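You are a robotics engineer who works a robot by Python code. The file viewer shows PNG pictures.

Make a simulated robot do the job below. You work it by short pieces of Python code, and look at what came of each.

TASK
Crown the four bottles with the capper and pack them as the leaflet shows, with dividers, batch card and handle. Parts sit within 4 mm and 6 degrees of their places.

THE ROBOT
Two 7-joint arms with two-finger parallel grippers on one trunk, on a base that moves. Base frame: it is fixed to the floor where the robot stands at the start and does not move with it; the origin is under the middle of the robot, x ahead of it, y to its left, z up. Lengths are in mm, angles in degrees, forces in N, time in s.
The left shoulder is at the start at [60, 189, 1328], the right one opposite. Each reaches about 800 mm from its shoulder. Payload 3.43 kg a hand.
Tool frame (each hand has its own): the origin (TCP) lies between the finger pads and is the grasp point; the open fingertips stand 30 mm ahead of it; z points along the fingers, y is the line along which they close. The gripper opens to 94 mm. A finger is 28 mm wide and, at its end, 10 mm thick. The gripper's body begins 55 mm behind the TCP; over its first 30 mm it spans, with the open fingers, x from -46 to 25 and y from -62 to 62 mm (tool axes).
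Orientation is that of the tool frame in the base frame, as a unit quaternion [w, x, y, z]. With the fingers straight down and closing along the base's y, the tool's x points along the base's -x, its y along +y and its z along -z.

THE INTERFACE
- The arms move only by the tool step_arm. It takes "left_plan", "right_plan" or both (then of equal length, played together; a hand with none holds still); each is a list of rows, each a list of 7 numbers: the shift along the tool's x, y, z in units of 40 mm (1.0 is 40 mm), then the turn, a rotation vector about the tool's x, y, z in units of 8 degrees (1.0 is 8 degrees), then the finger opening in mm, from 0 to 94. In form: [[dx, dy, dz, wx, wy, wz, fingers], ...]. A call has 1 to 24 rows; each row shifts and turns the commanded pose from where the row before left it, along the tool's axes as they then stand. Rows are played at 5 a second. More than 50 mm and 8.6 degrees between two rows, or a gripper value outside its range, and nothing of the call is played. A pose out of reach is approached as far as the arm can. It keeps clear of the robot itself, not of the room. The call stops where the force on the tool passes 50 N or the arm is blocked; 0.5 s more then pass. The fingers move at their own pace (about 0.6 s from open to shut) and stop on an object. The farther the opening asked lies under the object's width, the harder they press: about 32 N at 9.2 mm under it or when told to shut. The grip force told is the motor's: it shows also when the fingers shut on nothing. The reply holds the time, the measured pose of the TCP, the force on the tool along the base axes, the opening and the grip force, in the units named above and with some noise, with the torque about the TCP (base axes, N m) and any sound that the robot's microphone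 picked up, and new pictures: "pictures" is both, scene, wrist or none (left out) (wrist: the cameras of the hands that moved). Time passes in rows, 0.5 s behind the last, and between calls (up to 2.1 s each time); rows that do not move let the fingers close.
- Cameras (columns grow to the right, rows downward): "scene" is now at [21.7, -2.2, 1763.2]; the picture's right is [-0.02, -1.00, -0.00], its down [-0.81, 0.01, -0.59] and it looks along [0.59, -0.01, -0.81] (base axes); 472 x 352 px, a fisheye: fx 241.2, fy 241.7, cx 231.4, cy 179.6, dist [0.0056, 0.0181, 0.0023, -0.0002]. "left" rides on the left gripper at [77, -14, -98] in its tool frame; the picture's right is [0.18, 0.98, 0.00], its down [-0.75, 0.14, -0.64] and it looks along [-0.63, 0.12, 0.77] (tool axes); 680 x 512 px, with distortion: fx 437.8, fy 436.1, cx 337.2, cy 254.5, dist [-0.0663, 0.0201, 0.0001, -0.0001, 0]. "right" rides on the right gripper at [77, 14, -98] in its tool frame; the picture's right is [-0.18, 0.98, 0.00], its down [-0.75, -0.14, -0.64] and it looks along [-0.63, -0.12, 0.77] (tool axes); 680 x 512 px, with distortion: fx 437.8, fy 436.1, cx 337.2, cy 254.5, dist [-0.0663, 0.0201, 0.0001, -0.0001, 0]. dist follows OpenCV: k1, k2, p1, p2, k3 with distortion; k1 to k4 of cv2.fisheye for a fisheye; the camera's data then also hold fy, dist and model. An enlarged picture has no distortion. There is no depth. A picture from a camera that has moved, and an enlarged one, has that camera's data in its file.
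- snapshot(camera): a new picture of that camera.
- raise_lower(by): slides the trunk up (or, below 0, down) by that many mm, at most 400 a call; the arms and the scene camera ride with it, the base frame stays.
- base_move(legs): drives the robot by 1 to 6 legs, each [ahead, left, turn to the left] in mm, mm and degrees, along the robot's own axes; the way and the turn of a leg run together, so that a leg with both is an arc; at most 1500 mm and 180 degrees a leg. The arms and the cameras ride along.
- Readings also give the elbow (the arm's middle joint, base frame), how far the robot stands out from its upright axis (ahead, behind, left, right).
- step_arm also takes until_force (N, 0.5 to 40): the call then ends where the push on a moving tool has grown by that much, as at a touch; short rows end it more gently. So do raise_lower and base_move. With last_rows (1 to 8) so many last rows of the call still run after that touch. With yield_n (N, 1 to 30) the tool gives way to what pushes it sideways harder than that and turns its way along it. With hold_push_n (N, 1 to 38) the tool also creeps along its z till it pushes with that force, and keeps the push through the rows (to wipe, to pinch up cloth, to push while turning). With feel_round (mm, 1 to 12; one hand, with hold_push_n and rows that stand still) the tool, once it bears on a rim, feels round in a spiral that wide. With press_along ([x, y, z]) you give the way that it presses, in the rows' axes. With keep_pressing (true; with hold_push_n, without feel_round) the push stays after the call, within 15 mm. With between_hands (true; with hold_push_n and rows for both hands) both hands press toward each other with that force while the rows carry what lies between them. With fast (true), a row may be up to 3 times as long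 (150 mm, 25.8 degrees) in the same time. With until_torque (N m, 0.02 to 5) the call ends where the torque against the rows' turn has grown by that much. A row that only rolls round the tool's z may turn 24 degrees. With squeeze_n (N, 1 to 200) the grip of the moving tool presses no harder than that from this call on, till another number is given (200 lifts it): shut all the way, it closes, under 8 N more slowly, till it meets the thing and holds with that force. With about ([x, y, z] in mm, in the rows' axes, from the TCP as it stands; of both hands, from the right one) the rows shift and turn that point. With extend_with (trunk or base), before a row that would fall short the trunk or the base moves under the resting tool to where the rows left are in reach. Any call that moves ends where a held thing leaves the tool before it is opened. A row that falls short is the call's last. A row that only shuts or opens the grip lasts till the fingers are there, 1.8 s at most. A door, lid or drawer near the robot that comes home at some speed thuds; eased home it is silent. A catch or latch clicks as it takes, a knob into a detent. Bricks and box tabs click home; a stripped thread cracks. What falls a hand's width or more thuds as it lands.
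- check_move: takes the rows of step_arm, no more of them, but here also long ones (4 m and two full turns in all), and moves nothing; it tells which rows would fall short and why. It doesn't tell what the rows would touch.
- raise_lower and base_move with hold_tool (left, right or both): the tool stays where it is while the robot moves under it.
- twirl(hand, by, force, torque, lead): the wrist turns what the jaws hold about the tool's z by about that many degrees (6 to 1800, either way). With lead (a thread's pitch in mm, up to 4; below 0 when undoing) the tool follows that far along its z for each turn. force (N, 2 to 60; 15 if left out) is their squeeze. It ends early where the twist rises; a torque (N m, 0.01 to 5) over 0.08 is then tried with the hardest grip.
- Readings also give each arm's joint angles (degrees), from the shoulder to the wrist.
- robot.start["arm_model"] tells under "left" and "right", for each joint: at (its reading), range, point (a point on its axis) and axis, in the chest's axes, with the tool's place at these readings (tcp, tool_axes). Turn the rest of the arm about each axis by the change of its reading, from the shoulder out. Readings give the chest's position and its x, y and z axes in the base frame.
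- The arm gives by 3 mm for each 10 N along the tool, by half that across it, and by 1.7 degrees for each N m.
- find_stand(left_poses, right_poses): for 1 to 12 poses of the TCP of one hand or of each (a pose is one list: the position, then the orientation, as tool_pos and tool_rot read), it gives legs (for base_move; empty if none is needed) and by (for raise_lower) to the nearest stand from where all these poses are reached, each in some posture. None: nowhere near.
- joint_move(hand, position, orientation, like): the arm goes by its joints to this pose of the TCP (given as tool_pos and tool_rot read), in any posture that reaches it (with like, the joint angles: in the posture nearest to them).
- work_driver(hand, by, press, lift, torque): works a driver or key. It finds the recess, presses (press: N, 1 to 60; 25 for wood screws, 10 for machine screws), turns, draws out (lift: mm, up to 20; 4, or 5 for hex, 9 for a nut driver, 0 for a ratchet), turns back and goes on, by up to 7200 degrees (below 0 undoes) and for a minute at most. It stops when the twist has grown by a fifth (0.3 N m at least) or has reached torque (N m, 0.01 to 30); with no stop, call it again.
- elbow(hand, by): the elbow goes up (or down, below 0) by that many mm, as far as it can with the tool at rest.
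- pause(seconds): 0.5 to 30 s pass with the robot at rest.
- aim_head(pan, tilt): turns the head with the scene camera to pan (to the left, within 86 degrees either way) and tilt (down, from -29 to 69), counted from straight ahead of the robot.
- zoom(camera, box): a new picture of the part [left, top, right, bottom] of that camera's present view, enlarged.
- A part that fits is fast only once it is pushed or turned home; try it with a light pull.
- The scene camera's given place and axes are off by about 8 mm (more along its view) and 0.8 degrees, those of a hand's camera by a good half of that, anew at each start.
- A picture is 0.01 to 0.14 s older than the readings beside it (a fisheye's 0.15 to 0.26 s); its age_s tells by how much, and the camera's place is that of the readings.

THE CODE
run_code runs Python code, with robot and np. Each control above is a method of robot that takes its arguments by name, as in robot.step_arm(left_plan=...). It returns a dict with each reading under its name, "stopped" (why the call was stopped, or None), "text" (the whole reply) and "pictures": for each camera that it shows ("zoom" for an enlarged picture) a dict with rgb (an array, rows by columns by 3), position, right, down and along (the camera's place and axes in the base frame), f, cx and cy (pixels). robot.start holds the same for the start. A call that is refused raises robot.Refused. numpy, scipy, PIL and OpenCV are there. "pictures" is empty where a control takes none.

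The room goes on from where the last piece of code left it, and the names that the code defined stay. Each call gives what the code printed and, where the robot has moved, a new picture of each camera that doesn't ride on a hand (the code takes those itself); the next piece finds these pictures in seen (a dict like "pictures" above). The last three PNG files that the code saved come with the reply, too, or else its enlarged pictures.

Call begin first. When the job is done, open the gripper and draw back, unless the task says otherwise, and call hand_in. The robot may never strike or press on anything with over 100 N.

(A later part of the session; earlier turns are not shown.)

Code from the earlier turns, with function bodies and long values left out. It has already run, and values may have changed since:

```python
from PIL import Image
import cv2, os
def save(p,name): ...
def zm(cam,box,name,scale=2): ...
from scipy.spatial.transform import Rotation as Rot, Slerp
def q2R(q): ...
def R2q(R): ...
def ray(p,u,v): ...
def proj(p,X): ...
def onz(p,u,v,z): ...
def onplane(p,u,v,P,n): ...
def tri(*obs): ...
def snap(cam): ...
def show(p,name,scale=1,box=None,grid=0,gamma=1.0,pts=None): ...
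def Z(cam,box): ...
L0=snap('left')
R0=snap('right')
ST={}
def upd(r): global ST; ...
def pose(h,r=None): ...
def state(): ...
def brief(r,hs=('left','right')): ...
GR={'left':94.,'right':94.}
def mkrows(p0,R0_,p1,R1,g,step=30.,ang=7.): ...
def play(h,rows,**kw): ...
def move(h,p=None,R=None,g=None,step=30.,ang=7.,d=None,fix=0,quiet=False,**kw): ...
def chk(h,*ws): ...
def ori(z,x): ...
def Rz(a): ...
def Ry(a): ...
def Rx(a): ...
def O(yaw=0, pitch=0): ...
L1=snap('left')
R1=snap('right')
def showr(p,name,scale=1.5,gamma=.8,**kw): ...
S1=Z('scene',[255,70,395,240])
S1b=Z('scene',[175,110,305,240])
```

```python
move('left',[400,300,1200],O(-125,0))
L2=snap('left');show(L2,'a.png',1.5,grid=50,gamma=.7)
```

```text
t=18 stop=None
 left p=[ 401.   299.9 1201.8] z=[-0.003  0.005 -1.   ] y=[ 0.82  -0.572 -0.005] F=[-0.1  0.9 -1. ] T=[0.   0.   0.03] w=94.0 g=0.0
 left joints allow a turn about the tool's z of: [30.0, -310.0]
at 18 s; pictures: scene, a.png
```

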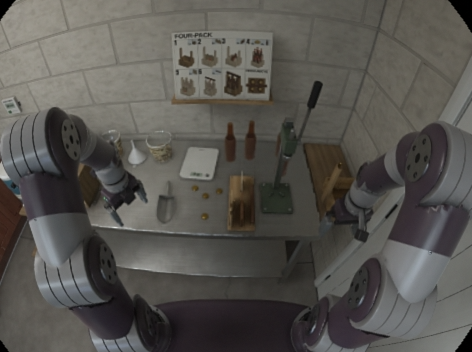

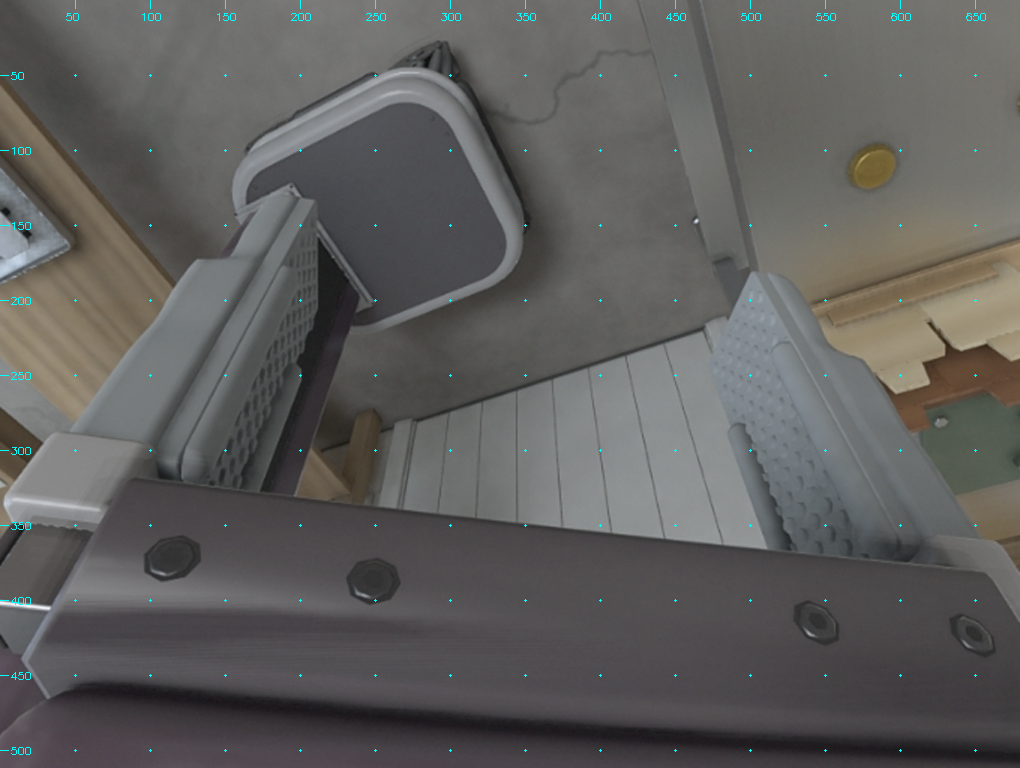

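```python
for z in (0,150,250,320):
    print(z,[onz(L2,*uv,z) for uv in [(298,30),(310,70),(345,140),(335,182),(240,220),(160,110),(270,47)]])
print('table foot',onz(L2,463,147,0))
print('door',onz(L2,400,245,0),onz(L2,300,274,0))
print('lower shelf edge',[onz(L2,424,0,z) for z in (150,250,350)],[onz(L2,478,200,z) for z in (150,250,350)])
print('edge',onz(L2,463,0,860),onz(L2,503,170,860))
```

```text
0 [array([216.8, 162.8,   0. ]), array([198.8,  52.4,   0. ]), array([ 203.5, -189. ,    0. ]), array([ 110.9, -316.2,    0. ]), array([-270.3, -319.4,    0. ]), array([-274.4,  137.7,    0. ]), array([124.9, 155.7,   0. ])]
150 [array([242. , 186.7, 150. ]), array([226.1,  89. , 150. ]), array([ 230.2, -124.5,  150. ]), array([ 148.3, -237.1,  150. ]), array([-188.8, -239.9,  150. ]), array([-192.4,  164.4,  150. ]), array([160.7, 180.3, 150. ])]
250 [array([258.8, 202.6, 250. ]), array([244.3, 113.4, 250. ]), array([248.1, -81.6, 250. ]), array([ 173.3, -184.3,  250. ]), array([-134.5, -186.9,  250. ]), array([-137.8,  182.2,  250. ]), array([184.6, 196.8, 250. ])]
320 [array([270.6, 213.7, 320. ]), array([257.1, 130.4, 320. ]), array([260.6, -51.5, 320. ]), array([ 190.8, -147.4,  320. ]), array([ -96.5, -149.8,  320. ]), array([-99.6, 194.7, 320. ]), array([201.3, 208.3, 320. ])]
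table foot [ 542.  -364.4    0. ]
door [ 222.9 -666.1    0. ] [-192.4 -645.     0. ]
lower shelf edge [array([540.9, 125.8, 150. ]), array([531.7, 147. , 250. ]), array([522.5, 168.2, 350. ])] [array([ 528.5, -475. ,  150. ]), array([ 520.4, -401.5,  250. ]), array([ 512.3, -328.1,  350. ])]
edge [507.8 262.4 860. ] [506.4  75.  860. ]
at 18 s; pictures: none, as the robot has not moved
```

```python
move('left',[330,280,1200],O(0,0),quiet=True)
move('right',[280,-270,1210],O(0,0),quiet=True)
r=upd(robot.base_move(legs=[[220,-125,0]])); print(r['text'])
```

```text
time: 25.1
left_tool_pos: [552.5, 151.5, 1199.6]
left_tool_rot: [0.0, 0.0, 1.0, 0.001]
left_force: [1.2, -0.2, 0.9]
left_torque: [0.01, 0.02, 0.02]
left_gripper_width: 94.0
left_grasp_force: 0.0
left_joint angles: [18.6, 7.0, 16.3, 125.7, 0.0, 30.9, -18.4]
left_elbow: [388.0, 99.6, 1619.0]
right_tool_pos: [497.7, -398.3, 1209.8]
right_tool_rot: [-0.001, -0.003, 1.0, 0.001]
right_force: [-0.1, 1.0, -1.2]
right_torque: [0.01, 0.01, -0.02]
right_gripper_width: 94.1
right_grasp_force: 0.2
right_joint angles: [20.4, -3.7, 19.5, 134.1, -0.1, 30.2, -20.8]
right_elbow: [340.3, -338.1, 1630.5]
trunk travel left (down, up): [-902.0, 88.0]
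robot x, y, heading: [221.2, -125.2, -0.3]
stands out: [382.0, 256.0, 341.0, 333.0]
chest position: [223.2, -126.7, 1329.9]
chest axes: [[1.0, -0.0029, -0.002], [0.0029, 1.0, 0.0006], [0.002, -0.0006, 1.0]]
head pan, tilt: [0.1, 49.9]
at 25 s; pictures: scene
```

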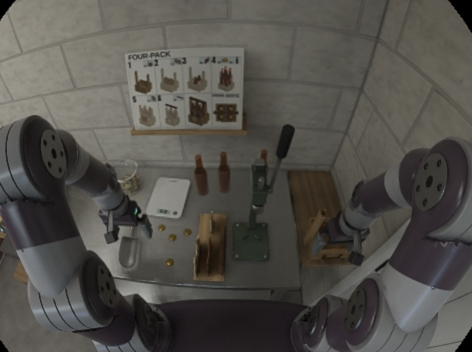

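```python
move('right',[500,-400,1300],O(0,0),quiet=True)
move('left',[550,150,1260],O(0,0),quiet=True)
r=upd(robot.raise_lower(by=-100)); brief(r)
CAM={'left':(np.array([77,-14,-98.]),np.array([[0.18,0.98,0],[-0.75,0.14,-0.64],[-0.63,0.12,0.77]]).T),
     'right':(np.array([77,14,-98.]),np.array([[-0.18,0.98,0],[-0.75,-0.14,-0.64],[-0.63,-0.12,0.77]]).T)}
def lookpose(h,T,R,dist,v=150):
    c,M=CAM[h]; d=M@np.array([0,(v-254.5)/436,1]); d/=np.linalg.norm(d)
    return np.array(T,float)-R@(c+d*dist)
def shot(h):
    r=robot.snapshot(camera=h); p=r['pictures'][h]
    p['tp'],p['tR']=pose(h,r) if h+'_tool_pos' in r else pose(h); p['hand']=h
    return p
print(robot.snapshot(camera='left').keys())
T=[680,110,865]
views=[(0,0,330),(0,-15,330),(-45,5,330),(-90,0,340),(45,0,330),(90,0,330),(10,25,400)]
for y,pt,dd in views: print(y,pt,lookpose('left',T,O(y,pt),dd))
```

```text
t=31 stop=None
 left p=[ 550.8  149.8 1159.8] z=[ 0.002  0.002 -1.   ] y=[-0.     1.     0.002] F=[ 0.2 -0.3  0. ] T=[ 0.    0.03 -0.01] w=94.0 g=0.0
 right p=[ 499.5 -399.  1199.7] z=[ 0.002 -0.002 -1.   ] y=[ 0.002  1.    -0.002] F=[ 0.7 -0.6 -0.2] T=[ 0.   -0.01  0.03] w=94.1 g=0.0
dict_keys(['stopped', 'text', 'taken', 'pictures'])
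0 0 [ 612.9   96.3 1062.6]
0 -15 [ 666.3   96.3 1073.2]
-45 5 [ 610.9  159.8 1056. ]
-90 0 [ 665.5  181.5 1071.5]
45 0 [ 642.2   52.9 1062.6]
90 0 [ 693.7   42.9 1062.6]
10 25 [ 487.9   56.3 1059.6]
at 31 s; pictures: scene
```

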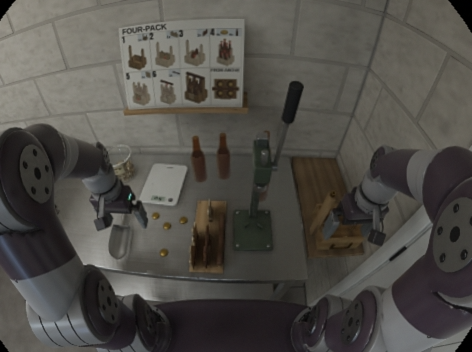

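```python
def shot(h):
    p=robot.snapshot(camera=h)['pictures'][h]; p['hand']=h; return p
CL=[]
for y,pt,dd in [(0,0,330),(-45,5,330),(-90,0,340),(-130,0,340),(-30,-12,330),(45,0,340),(90,0,350),(20,20,400)]:
    R=O(y,pt); P=lookpose('left',T,R,dd)
    r=move('left',P,R,quiet=True); print(pose('left')[0]-P, r['left_joint angles'])
    if r['stopped']: break
    robot.pause(seconds=0.5)
    CL.append(shot('left'))
def mosaic(ps,name,cols=3,scale=.6,gamma=.8):
    ims=[cv2.resize((255*(p['rgb']/255.)**gamma).astype(np.uint8),None,fx=scale,fy=scale,interpolation=cv2.INTER_AREA) for p in ps]
    while len(ims)%cols: ims.append(ims[0]*0)
    Image.fromarray(np.vstack([np.hstack(ims[i:i+cols]) for i in range(0,len(ims),cols)])).save(name)
mosaic(CL,'a.png',3,.7)
```

```text
[ 0.1 -0.1  1.1] [5.8, 17.1, 20.5, 113.4, -0.2, 28.9, -5.5]
[ 1.2  1.8 -1.5] [19.6, 17.8, 22.9, 110.9, 10.9, 26.8, -73.9]
[ 0.7 -1.7 -1.1] [17.1, 26.0, 17.9, 97.3, -0.2, 38.8, -107.1]
[ 0.6 -0.3  1.4] [14.5, 33.6, 14.5, 86.8, -0.1, 44.9, -144.2]
[-1.9  0.8 -0.5] [3.8, 26.0, 19.7, 95.1, -9.0, 49.4, -27.0]
[ 0.9 -0.2  0.8] [-2.1, 16.8, 24.6, 104.0, 0.1, 34.6, 47.3]
[-0.2 -0.2 -1. ] [-4.0, 25.5, 20.2, 91.9, -0.1, 42.6, 93.9]
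[-2.1 -1.2  0.2] [-18.8, -19.2, 45.7, 132.9, -70.3, 13.1, 107.1]
at 52 s; pictures: scene, a.png
```

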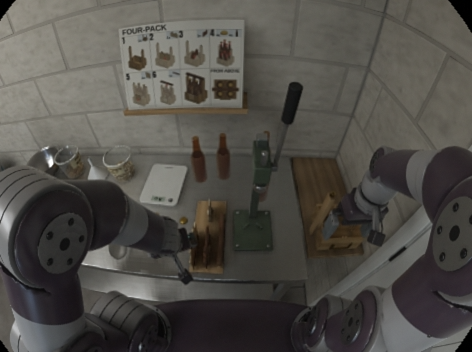

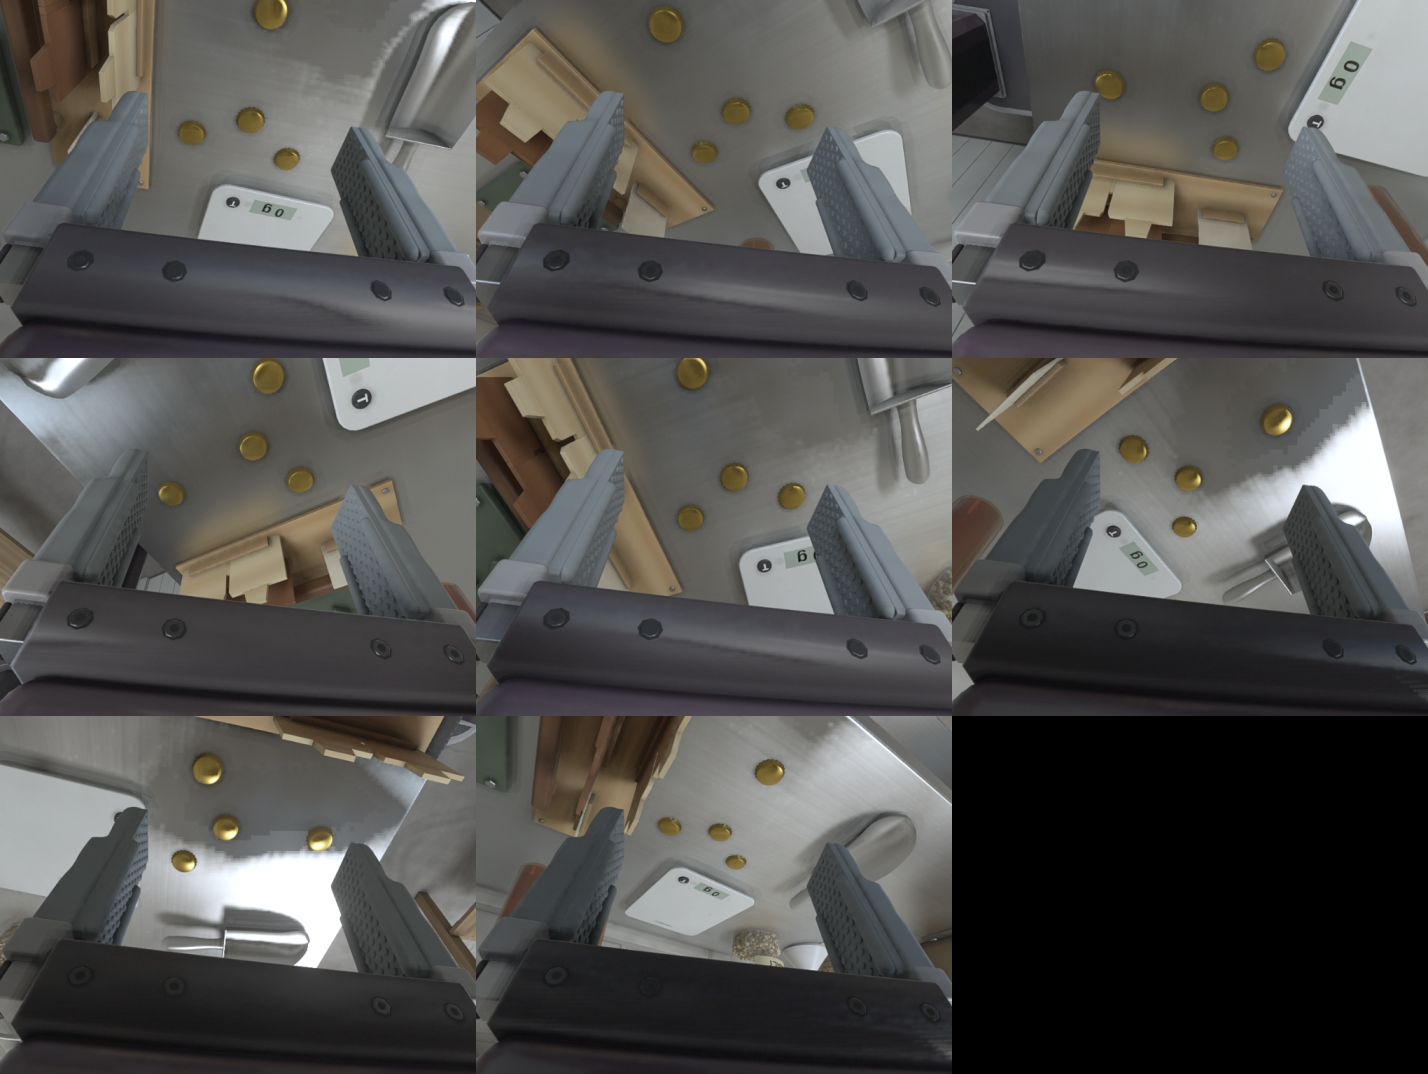

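```python
from scipy.optimize import least_squares
def goldblobs(p,amin=150):
    hsv=cv2.cvtColor(cv2.GaussianBlur(p['rgb'],(3,3),0),cv2.COLOR_RGB2HSV)
    m=((hsv[...,0]>=19)&(hsv[...,0]<=32)&(hsv[...,1]>125)&(hsv[...,2]>25)).astype(np.uint8)
    m=cv2.morphologyEx(m,cv2.MORPH_CLOSE,np.ones((3,3),np.uint8))
    cs,_=cv2.findContours(m,cv2.RETR_EXTERNAL,cv2.CHAIN_APPROX_NONE); out=[]
    for c in cs:
        hl=cv2.convexHull(c); M=cv2.moments(hl)
        if M['m00']<amin: continue
        x,y,w,h=cv2.boundingRect(hl)
        if x<=0 or y<=0 or x+w>=m.shape[1] or y+h>=m.shape[0]: continue
        out.append((M['m10']/M['m00'],M['m01']/M['m00'],M['m00']))
    return out
caps0=np.array([[577,117,865],[688,121,865],[716,58,865],[733,176,865.]])
def capobs(ps,caps,tol=25):
    obs=[]
    for i,p in enumerate(ps):
        B=goldblobs(p); U=proj(p,caps)
        for j,u in enumerate(U):
            if not B: continue
            d=[np.hypot(b[0]-u[0],b[1]-u[1]) for b in B]; k=int(np.argmin(d))
            if d[k]<tol: obs.append((i,j,B[k][0],B[k][1]))
    return obs
obsL=capobs(CL,caps0); print(len(obsL))
def corr(p,x):
    M=np.stack([p['right'],p['down'],p['along']],1); q=dict(p)
    q['position']=p['position']+M@x[:3]; M2=M@Rot.from_rotvec(np.radians(x[3:6])).as_matrix()
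    q['right'],q['down'],q['along']=M2.T; return q
def res(x):
    X=x[6:].reshape(-1,3); ps=[corr(p,x[:6]) for p in CL]
    return np.concatenate([proj(ps[i],X[j])[0]-(u,v) for i,j,u,v in obsL]+[x[:3]/4*.5,x[3:6]/.5*.5])
s=least_squares(res,np.r_[np.zeros(6),caps0.ravel()],loss='soft_l1',f_scale=1)
np.set_printoptions(precision=2)
print(s.x[:6]); print(s.x[6:].reshape(-1,3)); rr=res(s.x)[:-6].reshape(-1,2)
for o,e in zip(obsL,rr): print(o[0],o[1],e)
print(np.sqrt(np.diag(np.linalg.inv(s.jac.T@s.jac)))*.5)
```

```text
26
[-9.79 -0.33  0.83 -0.09  0.58 -0.27]
[[588.96 113.33 861.24]
 [698.99 119.08 862.88]
 [727.78  58.03 862.73]
 [741.6  173.56 863.54]]
0 1 [-0.63 -0.03]
0 2 [-0.55 -0.16]
0 3 [-0.78 -0.29]
1 1 [0.   0.18]
1 2 [ 0.11 -0.23]
1 3 [-0.1   0.29]
2 1 [-0.3  -0.64]
2 2 [-0.3  -1.07]
2 3 [ 0.33 -0.34]
3 0 [0.26 0.06]
3 2 [-0.35  0.91]
4 1 [0.54 0.17]
4 2 [0.72 0.2 ]
4 3 [ 0.16 -0.37]
5 0 [-0.45  0.43]
5 1 [-1.01  0.28]
5 2 [-0.97  0.74]
5 3 [-0.57  0.11]
6 0 [ 0.57 -0.08]
6 1 [1.34 0.01]
6 2 [ 0.2  -0.55]
6 3 [0.65 0.12]
7 0 [ 0.43 -0.18]
7 1 [ 0.13 -0.02]
7 2 [0.37 0.16]
7 3 [0.22 0.26]
[1.33 1.36 3.65 0.21 0.26 0.38 1.   0.72 0.84 0.34 0.28 0.9  0.66 0.66 0.94 0.88 0.92 1.  ]
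at 52 s; pictures: none, as the robot has not moved
```

```python
XL=s.x[:6].copy(); capsL=s.x[6:].reshape(-1,3).copy()
move('left',[600,130,1080],O(0,0),g=94,quiet=True)
FP={}
for g in (94,40,6):
    r=move('left',g=g,quiet=True); r=state(); p=shot('left'); p['tp'],p['tR']=pose('left'); p['w']=r['left_gripper_width']; FP['left',g]=p; print(p['w'])
def fpts(p):
    w=p['w']/2
    return np.array([p['tp']+p['tR']@np.array([x,sg*w,z]) for sg in (1,-1) for x,z in [(14,30),(-14,30),(0,30),(0,0),(14,0),(14,-20)]])
p=FP['left',6]; show(p,'a.png',4,box=(250,100,480,340),pts=fpts(p),gamma=.7); show(corr(p,XL),'b.png',4,box=(250,100,480,340),pts=fpts(p),gamma=.7)
p=FP['left',94]; show(corr(p,XL),'c.png',2,box=(100,100,600,380),pts=fpts(p),gamma=.7)
```

```text
94.0
40.6
6.8
at 58 s; pictures: scene, a.png, b.png, c.png
```

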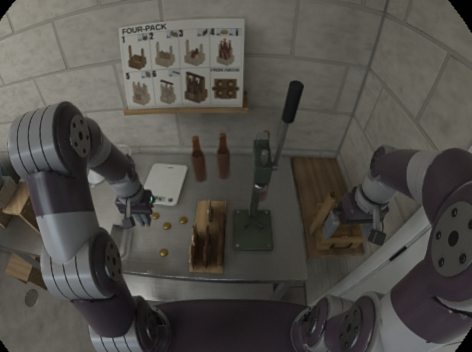

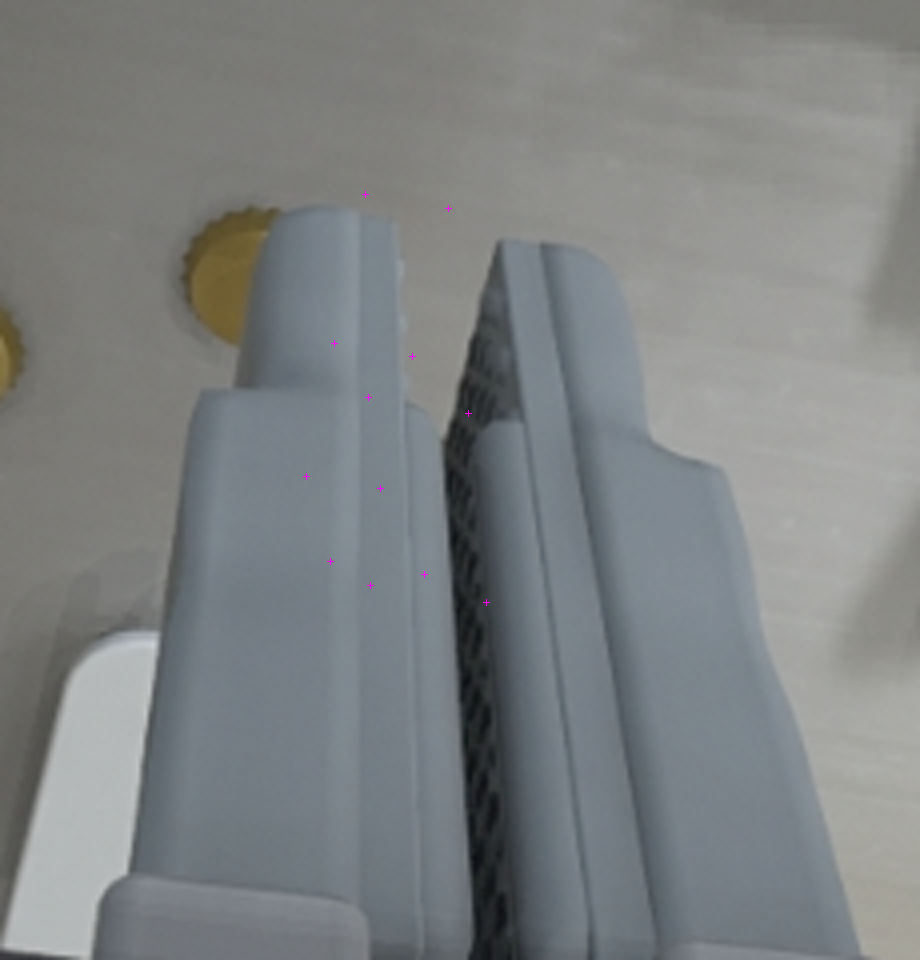

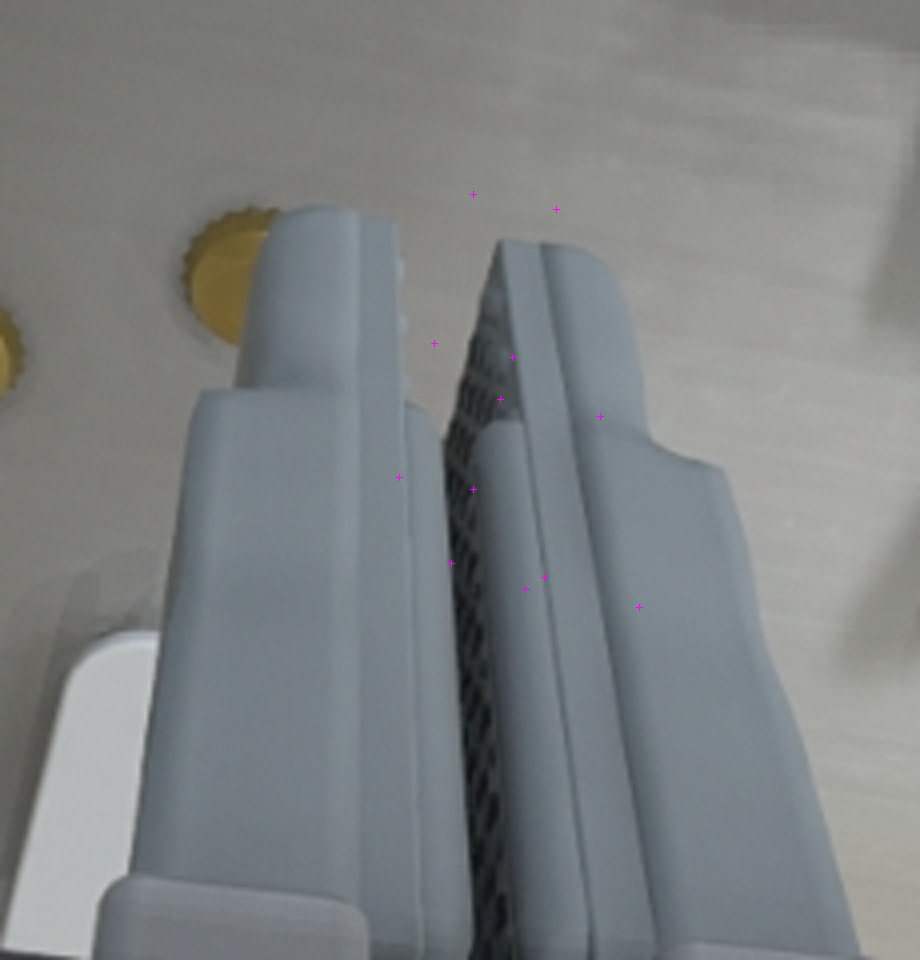

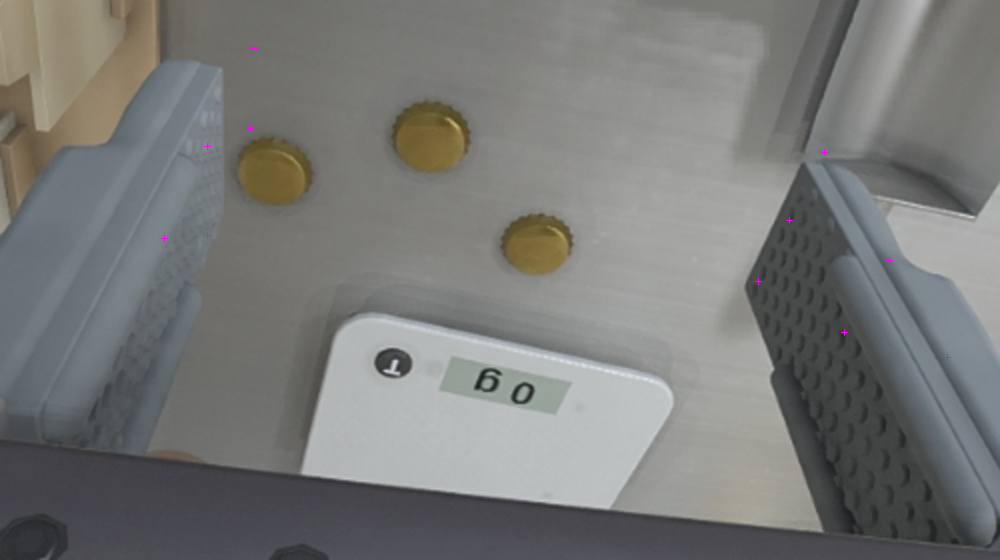

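```python
move('left',g=94,quiet=True)
T2=[720,120,863]
for y,pt,dd,v in [(0,0,220,170),(-60,0,220,170),(-120,0,230,170),(-60,-10,230,60),(30,0,230,60),(70,0,250,200),(0,-10,500,200),(-90,0,480,230),(0,10,420,60)]:
    R=O(y,pt); P=lookpose('left',T2,R,dd,v); print(P)
    r=move('left',P,R,quiet=True)
    if r['stopped']: break
    robot.pause(seconds=0.5)
    CL.append(shot('left'))
mosaic(CL[8:],'a.png',3,.6)
show(FP['left',94],'b.png',3,box=(170,110,530,280),grid=20,gamma=.7)
show(FP['left',40],'c.png',4,box=(240,110,470,280),grid=20,gamma=.7)
```

```text
[692.59 113.99 957.61]
[701.09 140.73 957.61]
[730.09 151.31 966.36]
[739.81  89.57 981.69]
[732.1  129.23 986.18]
[711.63  63.77 975.35]
[ 590.49   83.27 1213.51]
[ 680.38  324.09 1150.38]
[ 631.38  111.98 1157.99]
at 84 s; pictures: scene, a.png, b.png, c.png
```

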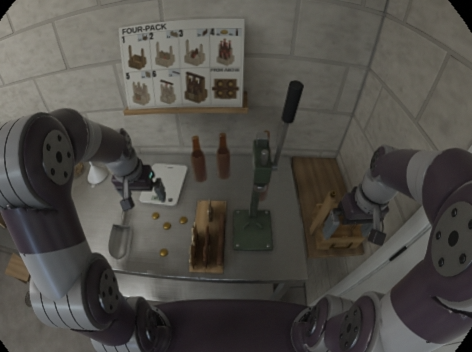

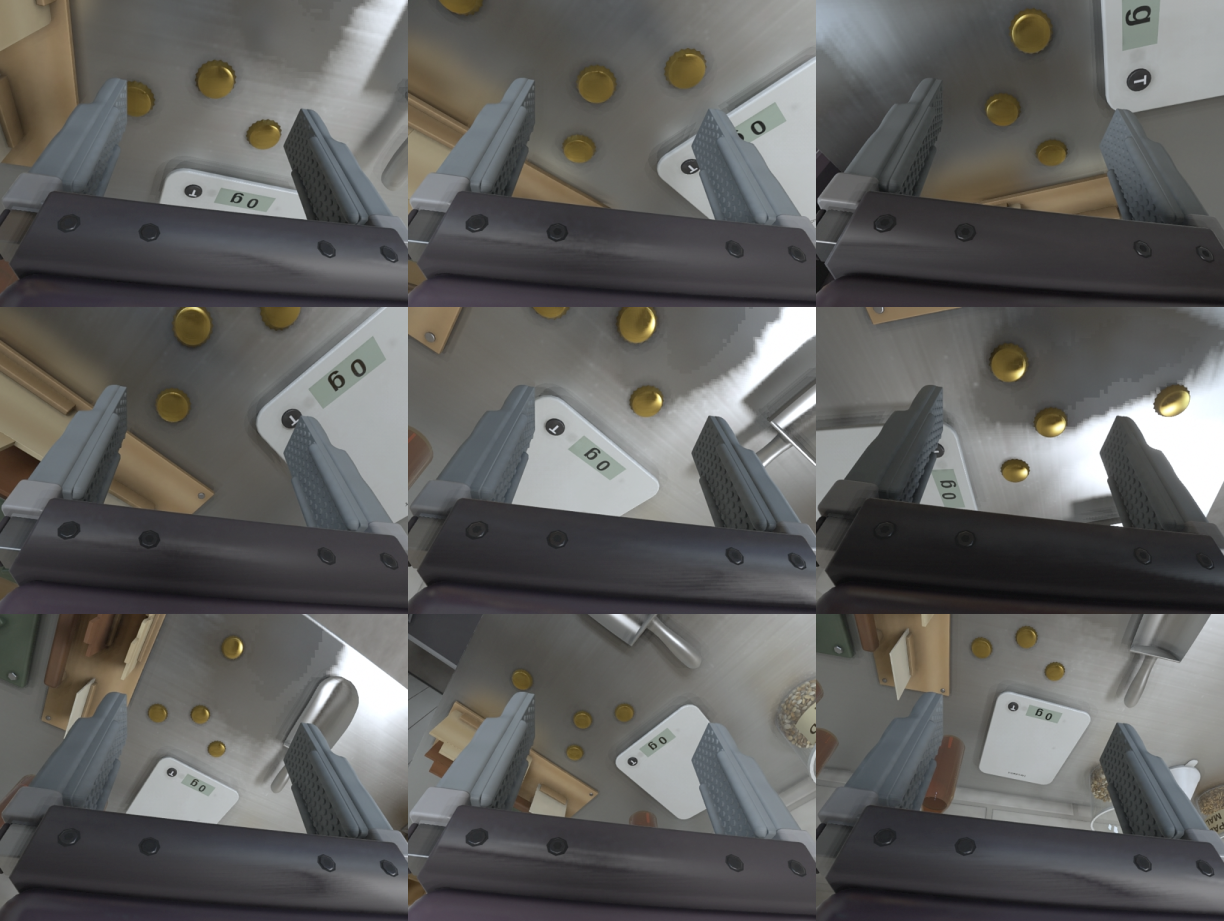

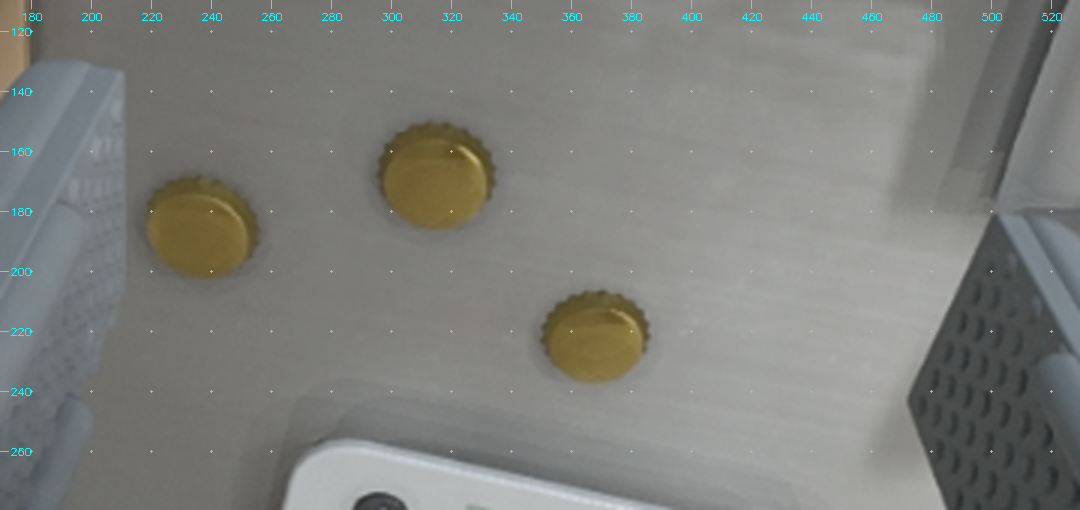

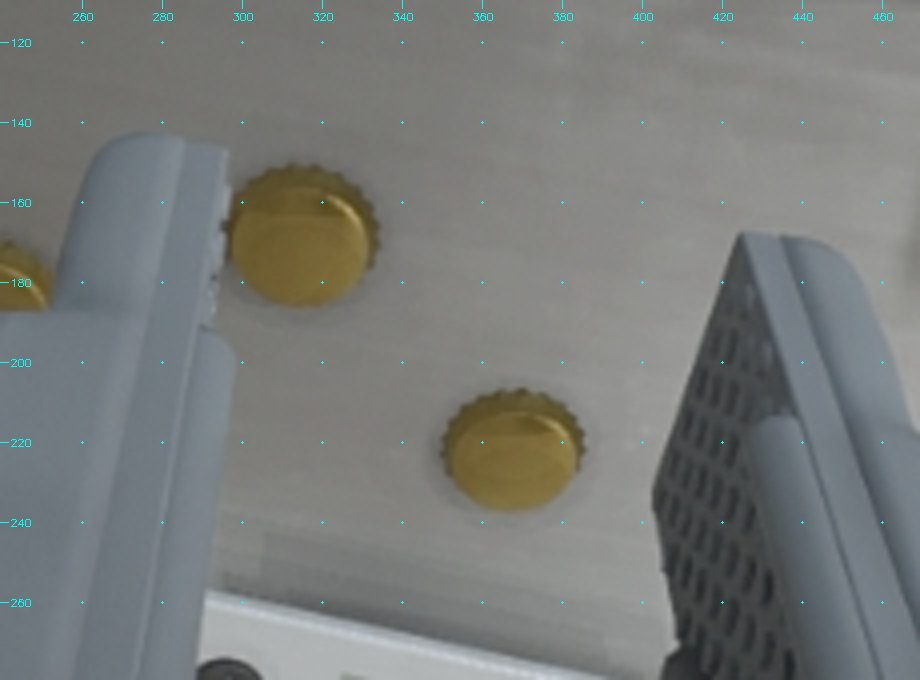

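```python
th=np.linspace(0,2*np.pi,24,endpoint=False)
CAPM=np.vstack([np.c_[15.5*np.cos(th),15.5*np.sin(th),0*th-3],np.c_[13.3*np.cos(th),13.3*np.sin(th),0*th+3]])
from scipy.spatial import ConvexHull
def cen(p,X):
    U=proj(p,X+CAPM); H=U[ConvexHull(U).vertices]; x,y=H.T; x1,y1=np.roll(x,-1),np.roll(y,-1); c=x*y1-x1*y; A=c.sum()/2
    return np.array([((x+x1)*c).sum()/(6*A),((y+y1)*c).sum()/(6*A)]),abs(A)
def capobs(ps,caps,x,tol=20):
    obs=[]
    for i,p in enumerate(ps):
        B=goldblobs(p); q=corr(p,x)
        for j,X in enumerate(caps):
            if not B: continue
            u,A=cen(q,X); d=[np.hypot(b[0]-u[0],b[1]-u[1]) for b in B]; k=int(np.argmin(d))
            if d[k]<tol and 0.85<B[k][2]/A<1.15: 
                b=proj(q,X)[0]-u
                obs.append((i,j,B[k][0]+b[0],B[k][1]+b[1],B[k][2]/A))
    return obs
obsL=capobs(CL,capsL,XL); print(len(obsL),np.median([o[4] for o in obsL]))
FO=[(('left',94),-1,1,210.7,133.5),(('left',94),1,1,502,181),(('left',94),1,-1,472,243),(('left',40),-1,1,296,146.3),(('left',40),1,1,424.7,167.7),(('left',40),1,-1,402.5,233),(('left',6),-1,1,348.5,153.9),(('left',6),1,1,375,159.5)]
def fit(CL,obs,FO,caps,wf):
    def res(x):
        X=x[10:].reshape(-1,3); ps=[corr(p,x[:6]) for p in CL]
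        a=[proj(ps[o[0]],X[o[1]])[0]-o[2:4] for o in obs]
        hw,dy,dz,dx=x[6:10]
        for k,sy,sx,u,v in FO:
            p=FP[k]; P=p['tp']+p['tR']@np.array([sx*hw+dx,sy*(p['w']/2+dy),30+dz])
            a.append(wf*(proj(corr(p,x[:6]),P)[0]-(u,v)))
        return np.concatenate(a+[x[:3]/4*.5,x[3:6]/.5*.5,[(hw-14)*.3,dy*.3,dz*.3,dx*3]])
    s=least_squares(res,np.r_[np.zeros(6),14,0,0,0,caps.ravel()],loss='soft_l1',f_scale=1)
    rr=res(s.x)[:-10].reshape(-1,2)
    print('x',s.x[:10],'\n',s.x[10:].reshape(-1,3),'\nrms',np.sqrt((rr[:len(obs)]**2).mean(0)),'fing',(rr[len(obs):]/wf).round(1).tolist())
    print('per view',[rr[[n for n,o in enumerate(obs) if o[0]==i]].mean(0).round(1).tolist() for i in range(len(CL)) if any(o[0]==i for o in obs)])
    return s.x
x0=fit(CL,obsL,FO,capsL,0.001); x1=fit(CL,obsL,FO,capsL,1)
```

```text
43 0.9089044213448392
x [-4.62 -0.2  -1.69  0.05 -0.49  0.3  14.    0.   -0.   -0.  ] 
 [[588.16 114.38 862.82]
 [699.67 119.09 862.65]
 [727.32  56.98 863.39]
 [743.83 173.39 863.12]] 
rms [0.65 0.97] fing [[8.4, -4.6], [-0.2, -5.4], [-0.2, -3.4], [0.6, -2.8], [-4.9, -4.0], [-4.9, -2.3], [9.8, -3.6], [3.8, -5.8]]
per view [[-0.3, -0.0], [0.4, 0.1], [-0.1, -1.0], [0.4, 1.2], [0.6, 0.4], [-0.6, 0.4], [0.5, -0.5], [1.3, -0.1], [0.8, -0.0], [0.3, -0.2], [-1.0, 2.2], [0.3, -0.6], [-2.0, 0.2], [-0.1, -1.8], [-0.7, 0.2], [-0.1, -0.8], [-0.1, 0.7]]
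x [-3.85 -0.41 -2.32  0.01 -0.59  0.22 13.56  1.58 -0.94 -0.42] 
 [[587.95 114.35 862.69]
 [699.64 119.21 862.43]
 [727.41  56.93 863.22]
 [743.85 173.71 862.89]] 
rms [0.74 0.96] fing [[1.9, -0.9], [2.0, -0.3], [2.7, -0.9], [-6.1, 0.9], [-2.4, 1.2], [-1.9, 0.2], [3.0, 0.1], [6.6, -0.6]]
per view [[-0.3, -0.0], [0.4, 0.1], [-0.2, -1.1], [0.3, 1.2], [0.6, 0.3], [-0.6, 0.5], [0.5, -0.4], [1.3, -0.1], [0.4, 0.2], [-0.1, -0.3], [-1.6, 2.1], [0.1, -0.3], [-2.2, 0.7], [-0.6, -1.6], [-0.5, 0.1], [0.2, -1.0], [0.2, 0.8]]
at 84 s; pictures: none, as the robot has not moved
```

```python
XC={'left':(x0[:6]+x1[:6])/2}; caps=x1[10:].reshape(-1,3).copy()
move('left',[480,400,1180],O(30,0),quiet=True)
move('right',[480,-200,1180],O(0,0),quiet=True)
move('right',[560,50,1100],O(30,0),quiet=True)
CR=[]
for y,pt,dd,v,TT in [(0,0,350,150,T),(45,0,340,150,T),(90,0,350,150,T),(140,0,350,150,T),(60,10,260,170,T),(0,10,240,170,[690,110,863]),(-50,0,250,170,[690,110,863]),(-80,0,330,150,T),(20,10,450,200,T),(60,10,420,60,T)]:
    R=O(y,pt); P=lookpose('right',TT,R,dd,v); print(P)
    r=move('right',P,R,quiet=True); print(pose('right')[0]-P)
    if r['stopped']: break
    robot.pause(seconds=0.5)
    CR.append(shot('right'))
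for g in (94,40,6):
    r=move('right',g=g,quiet=True); r=state(); p=shot('right'); p['tp'],p['tR']=pose('right'); p['w']=r['right_gripper_width']; FP['right',g]=p; print(p['w'])
mosaic(CR,'a.png',4,.5)
Image.fromarray(np.vstack([cv2.resize((255*(FP['right',g]['rgb'][120:260,150:520]/255.)**.7).astype(np.uint8),None,fx=3,fy=3,interpolation=cv2.INTER_CUBIC) for g in (94,40,6)])).save('b.png')
```

```text
[ 604.15  125.35 1080.49]
[-19.75 -34.75   9.61]
[ 619.19   69.71 1071.53]
[-1.29  0.99 -2.83]
[ 664.65   34.15 1080.49]
[-3.25 -2.65  2.11]
[ 728.24   49.48 1080.49]
[-64.44 -17.68   0.71]
[637.55  55.76 984.6 ]
[-0.55  0.54 -0.1 ]
[634.19 117.83 967.01]
[ 0.21 -0.93  0.99]
[669.92 147.52 983.87]
[-20.62 -18.32  -9.47]
[ 681.81  178.47 1062.57]
[-32.71 -49.27 -85.97]
[ 473.59   68.56 1113.25]
[ 0.81  2.14 -1.55]
[ 628.74   37.26 1159.99]
[ 0.56 -4.96  0.41]
94.1
39.8
6.8
at 117 s; pictures: scene, a.png, b.png
```

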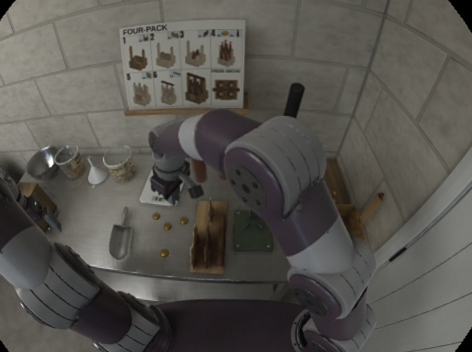

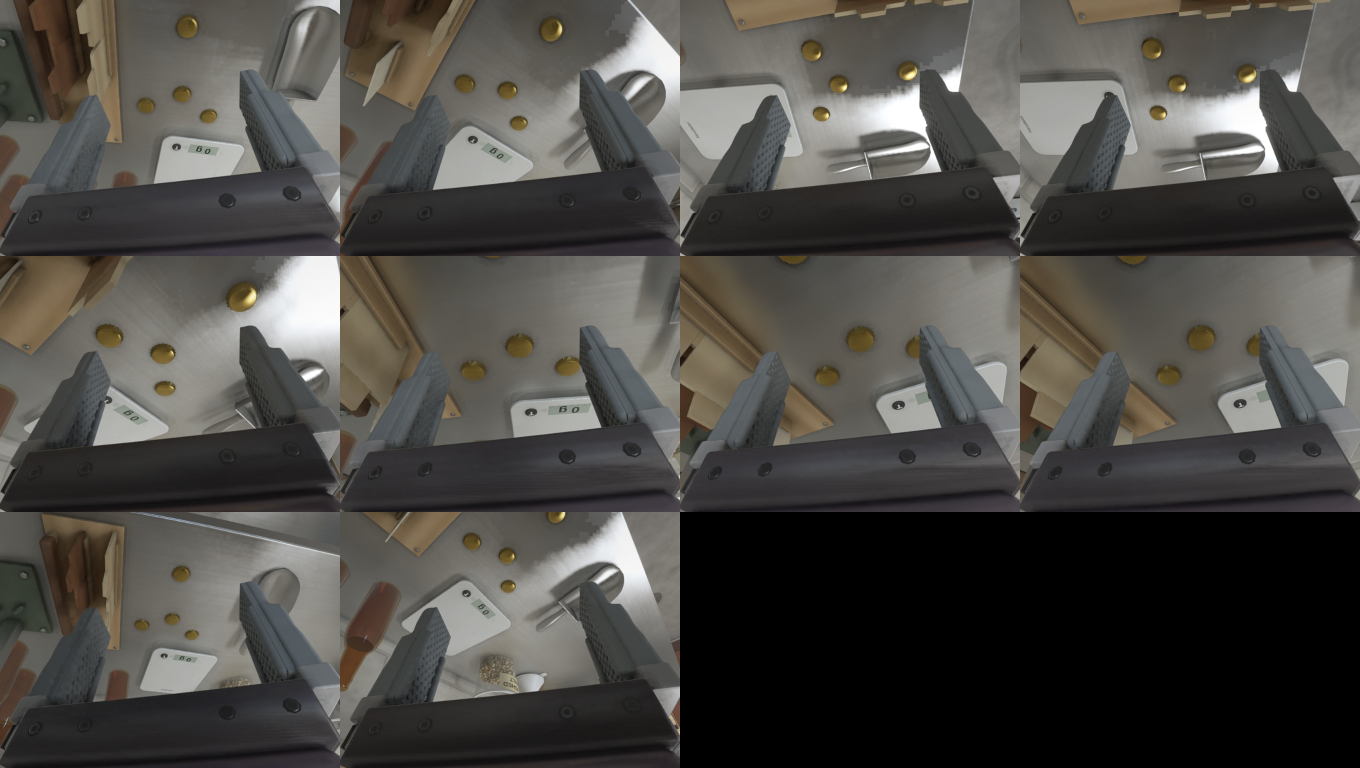

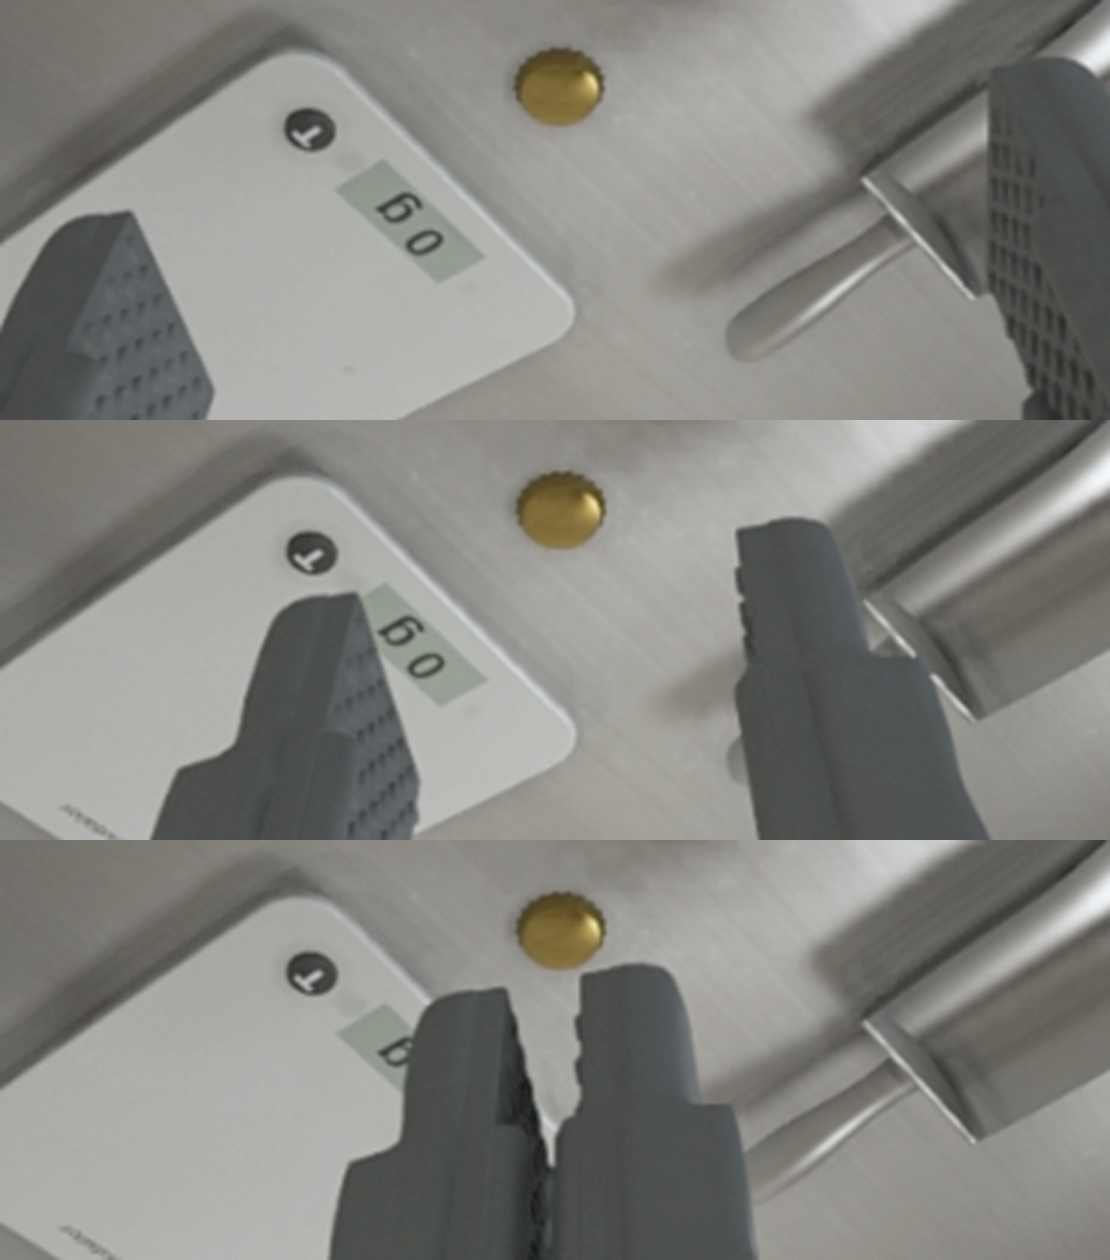

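```python
def px(X,Y,k): return (X/3+150-.5+0.17,(Y-420*k)/3+120-.5+0.17)
FOR=[(('right',94),-1,1,*px(133,211,0)),(('right',94),-1,-1,*px(216,392,0)),(('right',94),1,1,*px(990,68,0)),
(('right',40),-1,1,*px(358,593,1)),(('right',40),-1,-1,*px(420,781,1)),(('right',40),1,1,*px(737,529,1)),
(('right',6),-1,1,*px(506,988,2)),(('right',6),1,1,*px(581,974,2))]
obsR=capobs(CR,caps,np.zeros(6)); print(len(obsR))
y0=fit(CR,obsR,FOR,caps,0.001); y1=fit(CR,obsR,FOR,caps,1)
move('right',g=94,quiet=True)
r=chk('right',([900,100,1100],O(0,0))); print({k:v for k,v in r.items() if k!='text'})
r=chk('right',([600,0,1100],O(0,0))); print({k:v for k,v in r.items() if k!='text'})
```

```text
25
x [  0.16 -10.53   1.24  -0.3   -0.38  -0.39  14.     0.     0.     0.  ] 
 [[588.09 115.74 852.57]
 [699.89 120.31 853.03]
 [727.83  57.58 853.45]
 [702.49 167.04 891.95]] 
rms [0.84 0.99] fing [[-0.0, 18.3], [1.5, 19.3], [4.9, 21.2], [7.1, 16.1], [7.4, 18.4], [5.2, 18.0], [8.3, 16.3], [4.6, 17.7]]
per view [[-0.4, -0.3], [0.2, -0.5], [-1.1, 1.5], [0.3, -0.5], [0.2, -0.1], [-0.6, -0.4], [-0.2, 2.7], [2.1, -0.2], [1.1, 0.3], [0.1, 0.3]]
x [ 3.24 -7.66  0.06 -0.2  -0.92 -0.23 13.75  1.19  6.7   0.12] 
 [[588.28 116.4  856.53]
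 [700.13 120.58 856.33]
 [727.58  57.81 856.7 ]
 [724.77 171.8  875.26]] 
rms [0.98 1.  ] fing [[-1.2, 1.7], [-0.8, 0.9], [-3.2, 2.7], [1.5, -0.8], [1.7, -0.4], [0.7, -0.3], [0.1, -0.6], [2.4, -0.5]]
per view [[0.2, -0.7], [0.3, -0.9], [-1.1, 1.4], [0.3, -0.5], [-0.6, 0.2], [-1.1, -0.4], [-0.8, 2.3], [1.5, -0.7], [2.2, 0.9], [0.6, 0.8]]
3 right hand would fall short: row 1, 2, 3 (row 1: joint 6 at its end (1 is at the shoulder); short by 49.0 mm and 11.0 degrees; no clear posture reaches the last pose from here; it does with the base 212.0 mm ahead and 212.0 to the left; with extend_with the robot looks for a place from which the rows are in reach)
{'stopped': None, 'right hand would fall short': 'row 1, 2, 3 (row 1: joint 6 at its end (1 is at the shoulder); short by 49.0 mm and 11.0 degrees; no clear posture reaches the last pose from here; it does with the base 212.0 mm ahead and 212.0 to the left; with extend_with the robot looks for a place from which the rows are in reach)', 'pictures': {}}
3 every row is in reach
{'stopped': None, 'every row is in reach': '', 'pictures': {}}
at 118 s; pictures: scene
```

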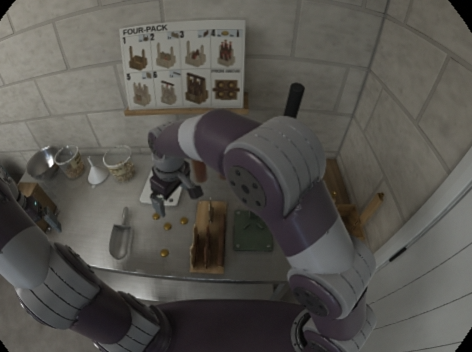

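```python
obsR=capobs(CR,caps,np.array([2,-3,-3,0,-.7,0.]),tol=14); print(len(obsR))
def resj(x):
    X=x[16:].reshape(-1,3); a=[]
    hw,dy,dz,dx=x[12:16]
    for C,ob,F,xx in ((CL,obsL,FO,x[:6]),(CR,obsR,FOR,x[6:12])):
        ps=[corr(p,xx) for p in C]
        a+=[proj(ps[o[0]],X[o[1]])[0]-o[2:4] for o in ob]
        for k,sy,sx,u,v in F:
            p=FP[k]; P=p['tp']+p['tR']@np.array([sx*hw+dx,sy*(p['w']/2+dy),30+dz])
            a.append(.6*(proj(corr(p,xx),P)[0]-(u,v)))
    return np.concatenate(a+[x[:3]/8,x[3:6],x[6:9]/8,x[9:12],[(hw-14)*.3,dy*.3,dz*1,dx*3]])
s=least_squares(resj,np.r_[np.zeros(12),14,0,0,0,caps.ravel()],loss='soft_l1',f_scale=1)
print(s.x[:6],s.x[6:12],s.x[12:16]);print(s.x[16:].reshape(-1,3)); rr=resj(s.x)[:-16].reshape(-1,2); print(np.sqrt((rr**2).mean(0)))
print(rr[len(obsL)+8:].round(1).tolist())
XC={'left':s.x[:6].copy(),'right':s.x[6:12].copy()}; caps=s.x[16:].reshape(-1,3).copy()
def shot(h):
    p=corr(robot.snapshot(camera=h)['pictures'][h],XC[h]); p['hand']=h; return p
def zshot(h,box):
    p=Z(h,box); p=corr(p,XC[h]); p['hand']=h; return p
q=Z('right',[200,100,400,300]); p=snap('right'); print({k:v for k,v in q.items() if k!='rgb'},q['rgb'].shape,{k:v for k,v in p.items() if k!='rgb'})
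_move=move
def move(h,p=None,R=None,g=None,d=None,force=False,**kw):
    p0,R0_=pose(h)
    if d is not None: p=p0+np.array(d,float)
    p=p0 if p is None else np.array(p,float); R=R0_ if R is None else R
    if not force and (np.linalg.norm(p-p0)>3 or Rot.from_matrix(R0_.T@R).magnitude()>.02):
        rows=mkrows(p0,R0_,p,R,GR[h],60,15)
        if len(rows)>24: rows=mkrows(p0,R0_,p,R,GR[h],150,30)
        c=robot.check_move(**{h+'_plan':rows})
        if 'every row is in reach' not in c['text']: raise RuntimeError(c['text'])
    r=_move(h,p,R,g,**kw)
    if r['stopped'] and 'until_force' not in kw and 'until_torque' not in kw: raise RuntimeError('stopped: '+str(r['stopped']))
    return r
```

```text
27
[-4.01 -1.66 -0.91 -0.06 -0.57  0.37] [ 2.74 -2.65 -3.39  0.12 -0.86 -0.36] [13.59  1.16  0.1  -0.06]
[[588.24 115.1  862.11]
 [699.7  119.54 861.45]
 [727.36  57.16 861.82]
 [743.94 173.7  861.58]]
[1.19 1.04]
[[-1.4, -0.4], [-0.2, -0.7], [0.0, -0.6], [-0.7, -2.0], [0.2, -1.5], [0.3, -1.6], [-0.4, 0.9], [-0.8, 0.3], [-0.5, 0.4], [1.3, -1.1], [0.8, -1.5], [0.8, -1.5], [-0.5, -0.3], [-0.3, -0.2], [-0.5, -0.1], [0.0, 0.6], [-2.8, -0.2], [-1.7, -0.2], [-2.6, 0.0], [-1.8, 2.8], [-1.0, 2.6], [0.5, -0.3], [1.2, -0.2], [1.4, 2.4], [2.2, 1.9], [0.8, 1.5], [1.4, 1.4], [-0.7, 1.0], [-0.7, 0.6], [-0.4, 1.7], [1.5, -0.5], [1.4, -0.2], [1.6, -0.1], [0.9, -0.3], [2.4, -0.3]]
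{'position': array([ 570.7,  -39.2, 1244. ]), 'right': array([-0.76,  0.65,  0.03]), 'down': array([0.44, 0.47, 0.76]), 'along': array([ 0.48,  0.59, -0.65]), 'f': 1105.0, 'cx': 435.4, 'cy': 397.2, 'age_s': 0.031} (513, 680, 3) {'position': array([ 570.7,  -39.2, 1244. ]), 'right': array([-0.76,  0.65,  0.03]), 'down': array([0.44, 0.47, 0.76]), 'along': array([ 0.48,  0.59, -0.65]), 'f': 437.8, 'cx': 337.2, 'cy': 254.5, 'fy': 436.1, 'dist': array([-0.07,  0.02,  0.  , -0.  ,  0.  ]), 'model': 'radial', 'age_s': 0.031}
at 118 s; pictures: 159_zoom.png
```

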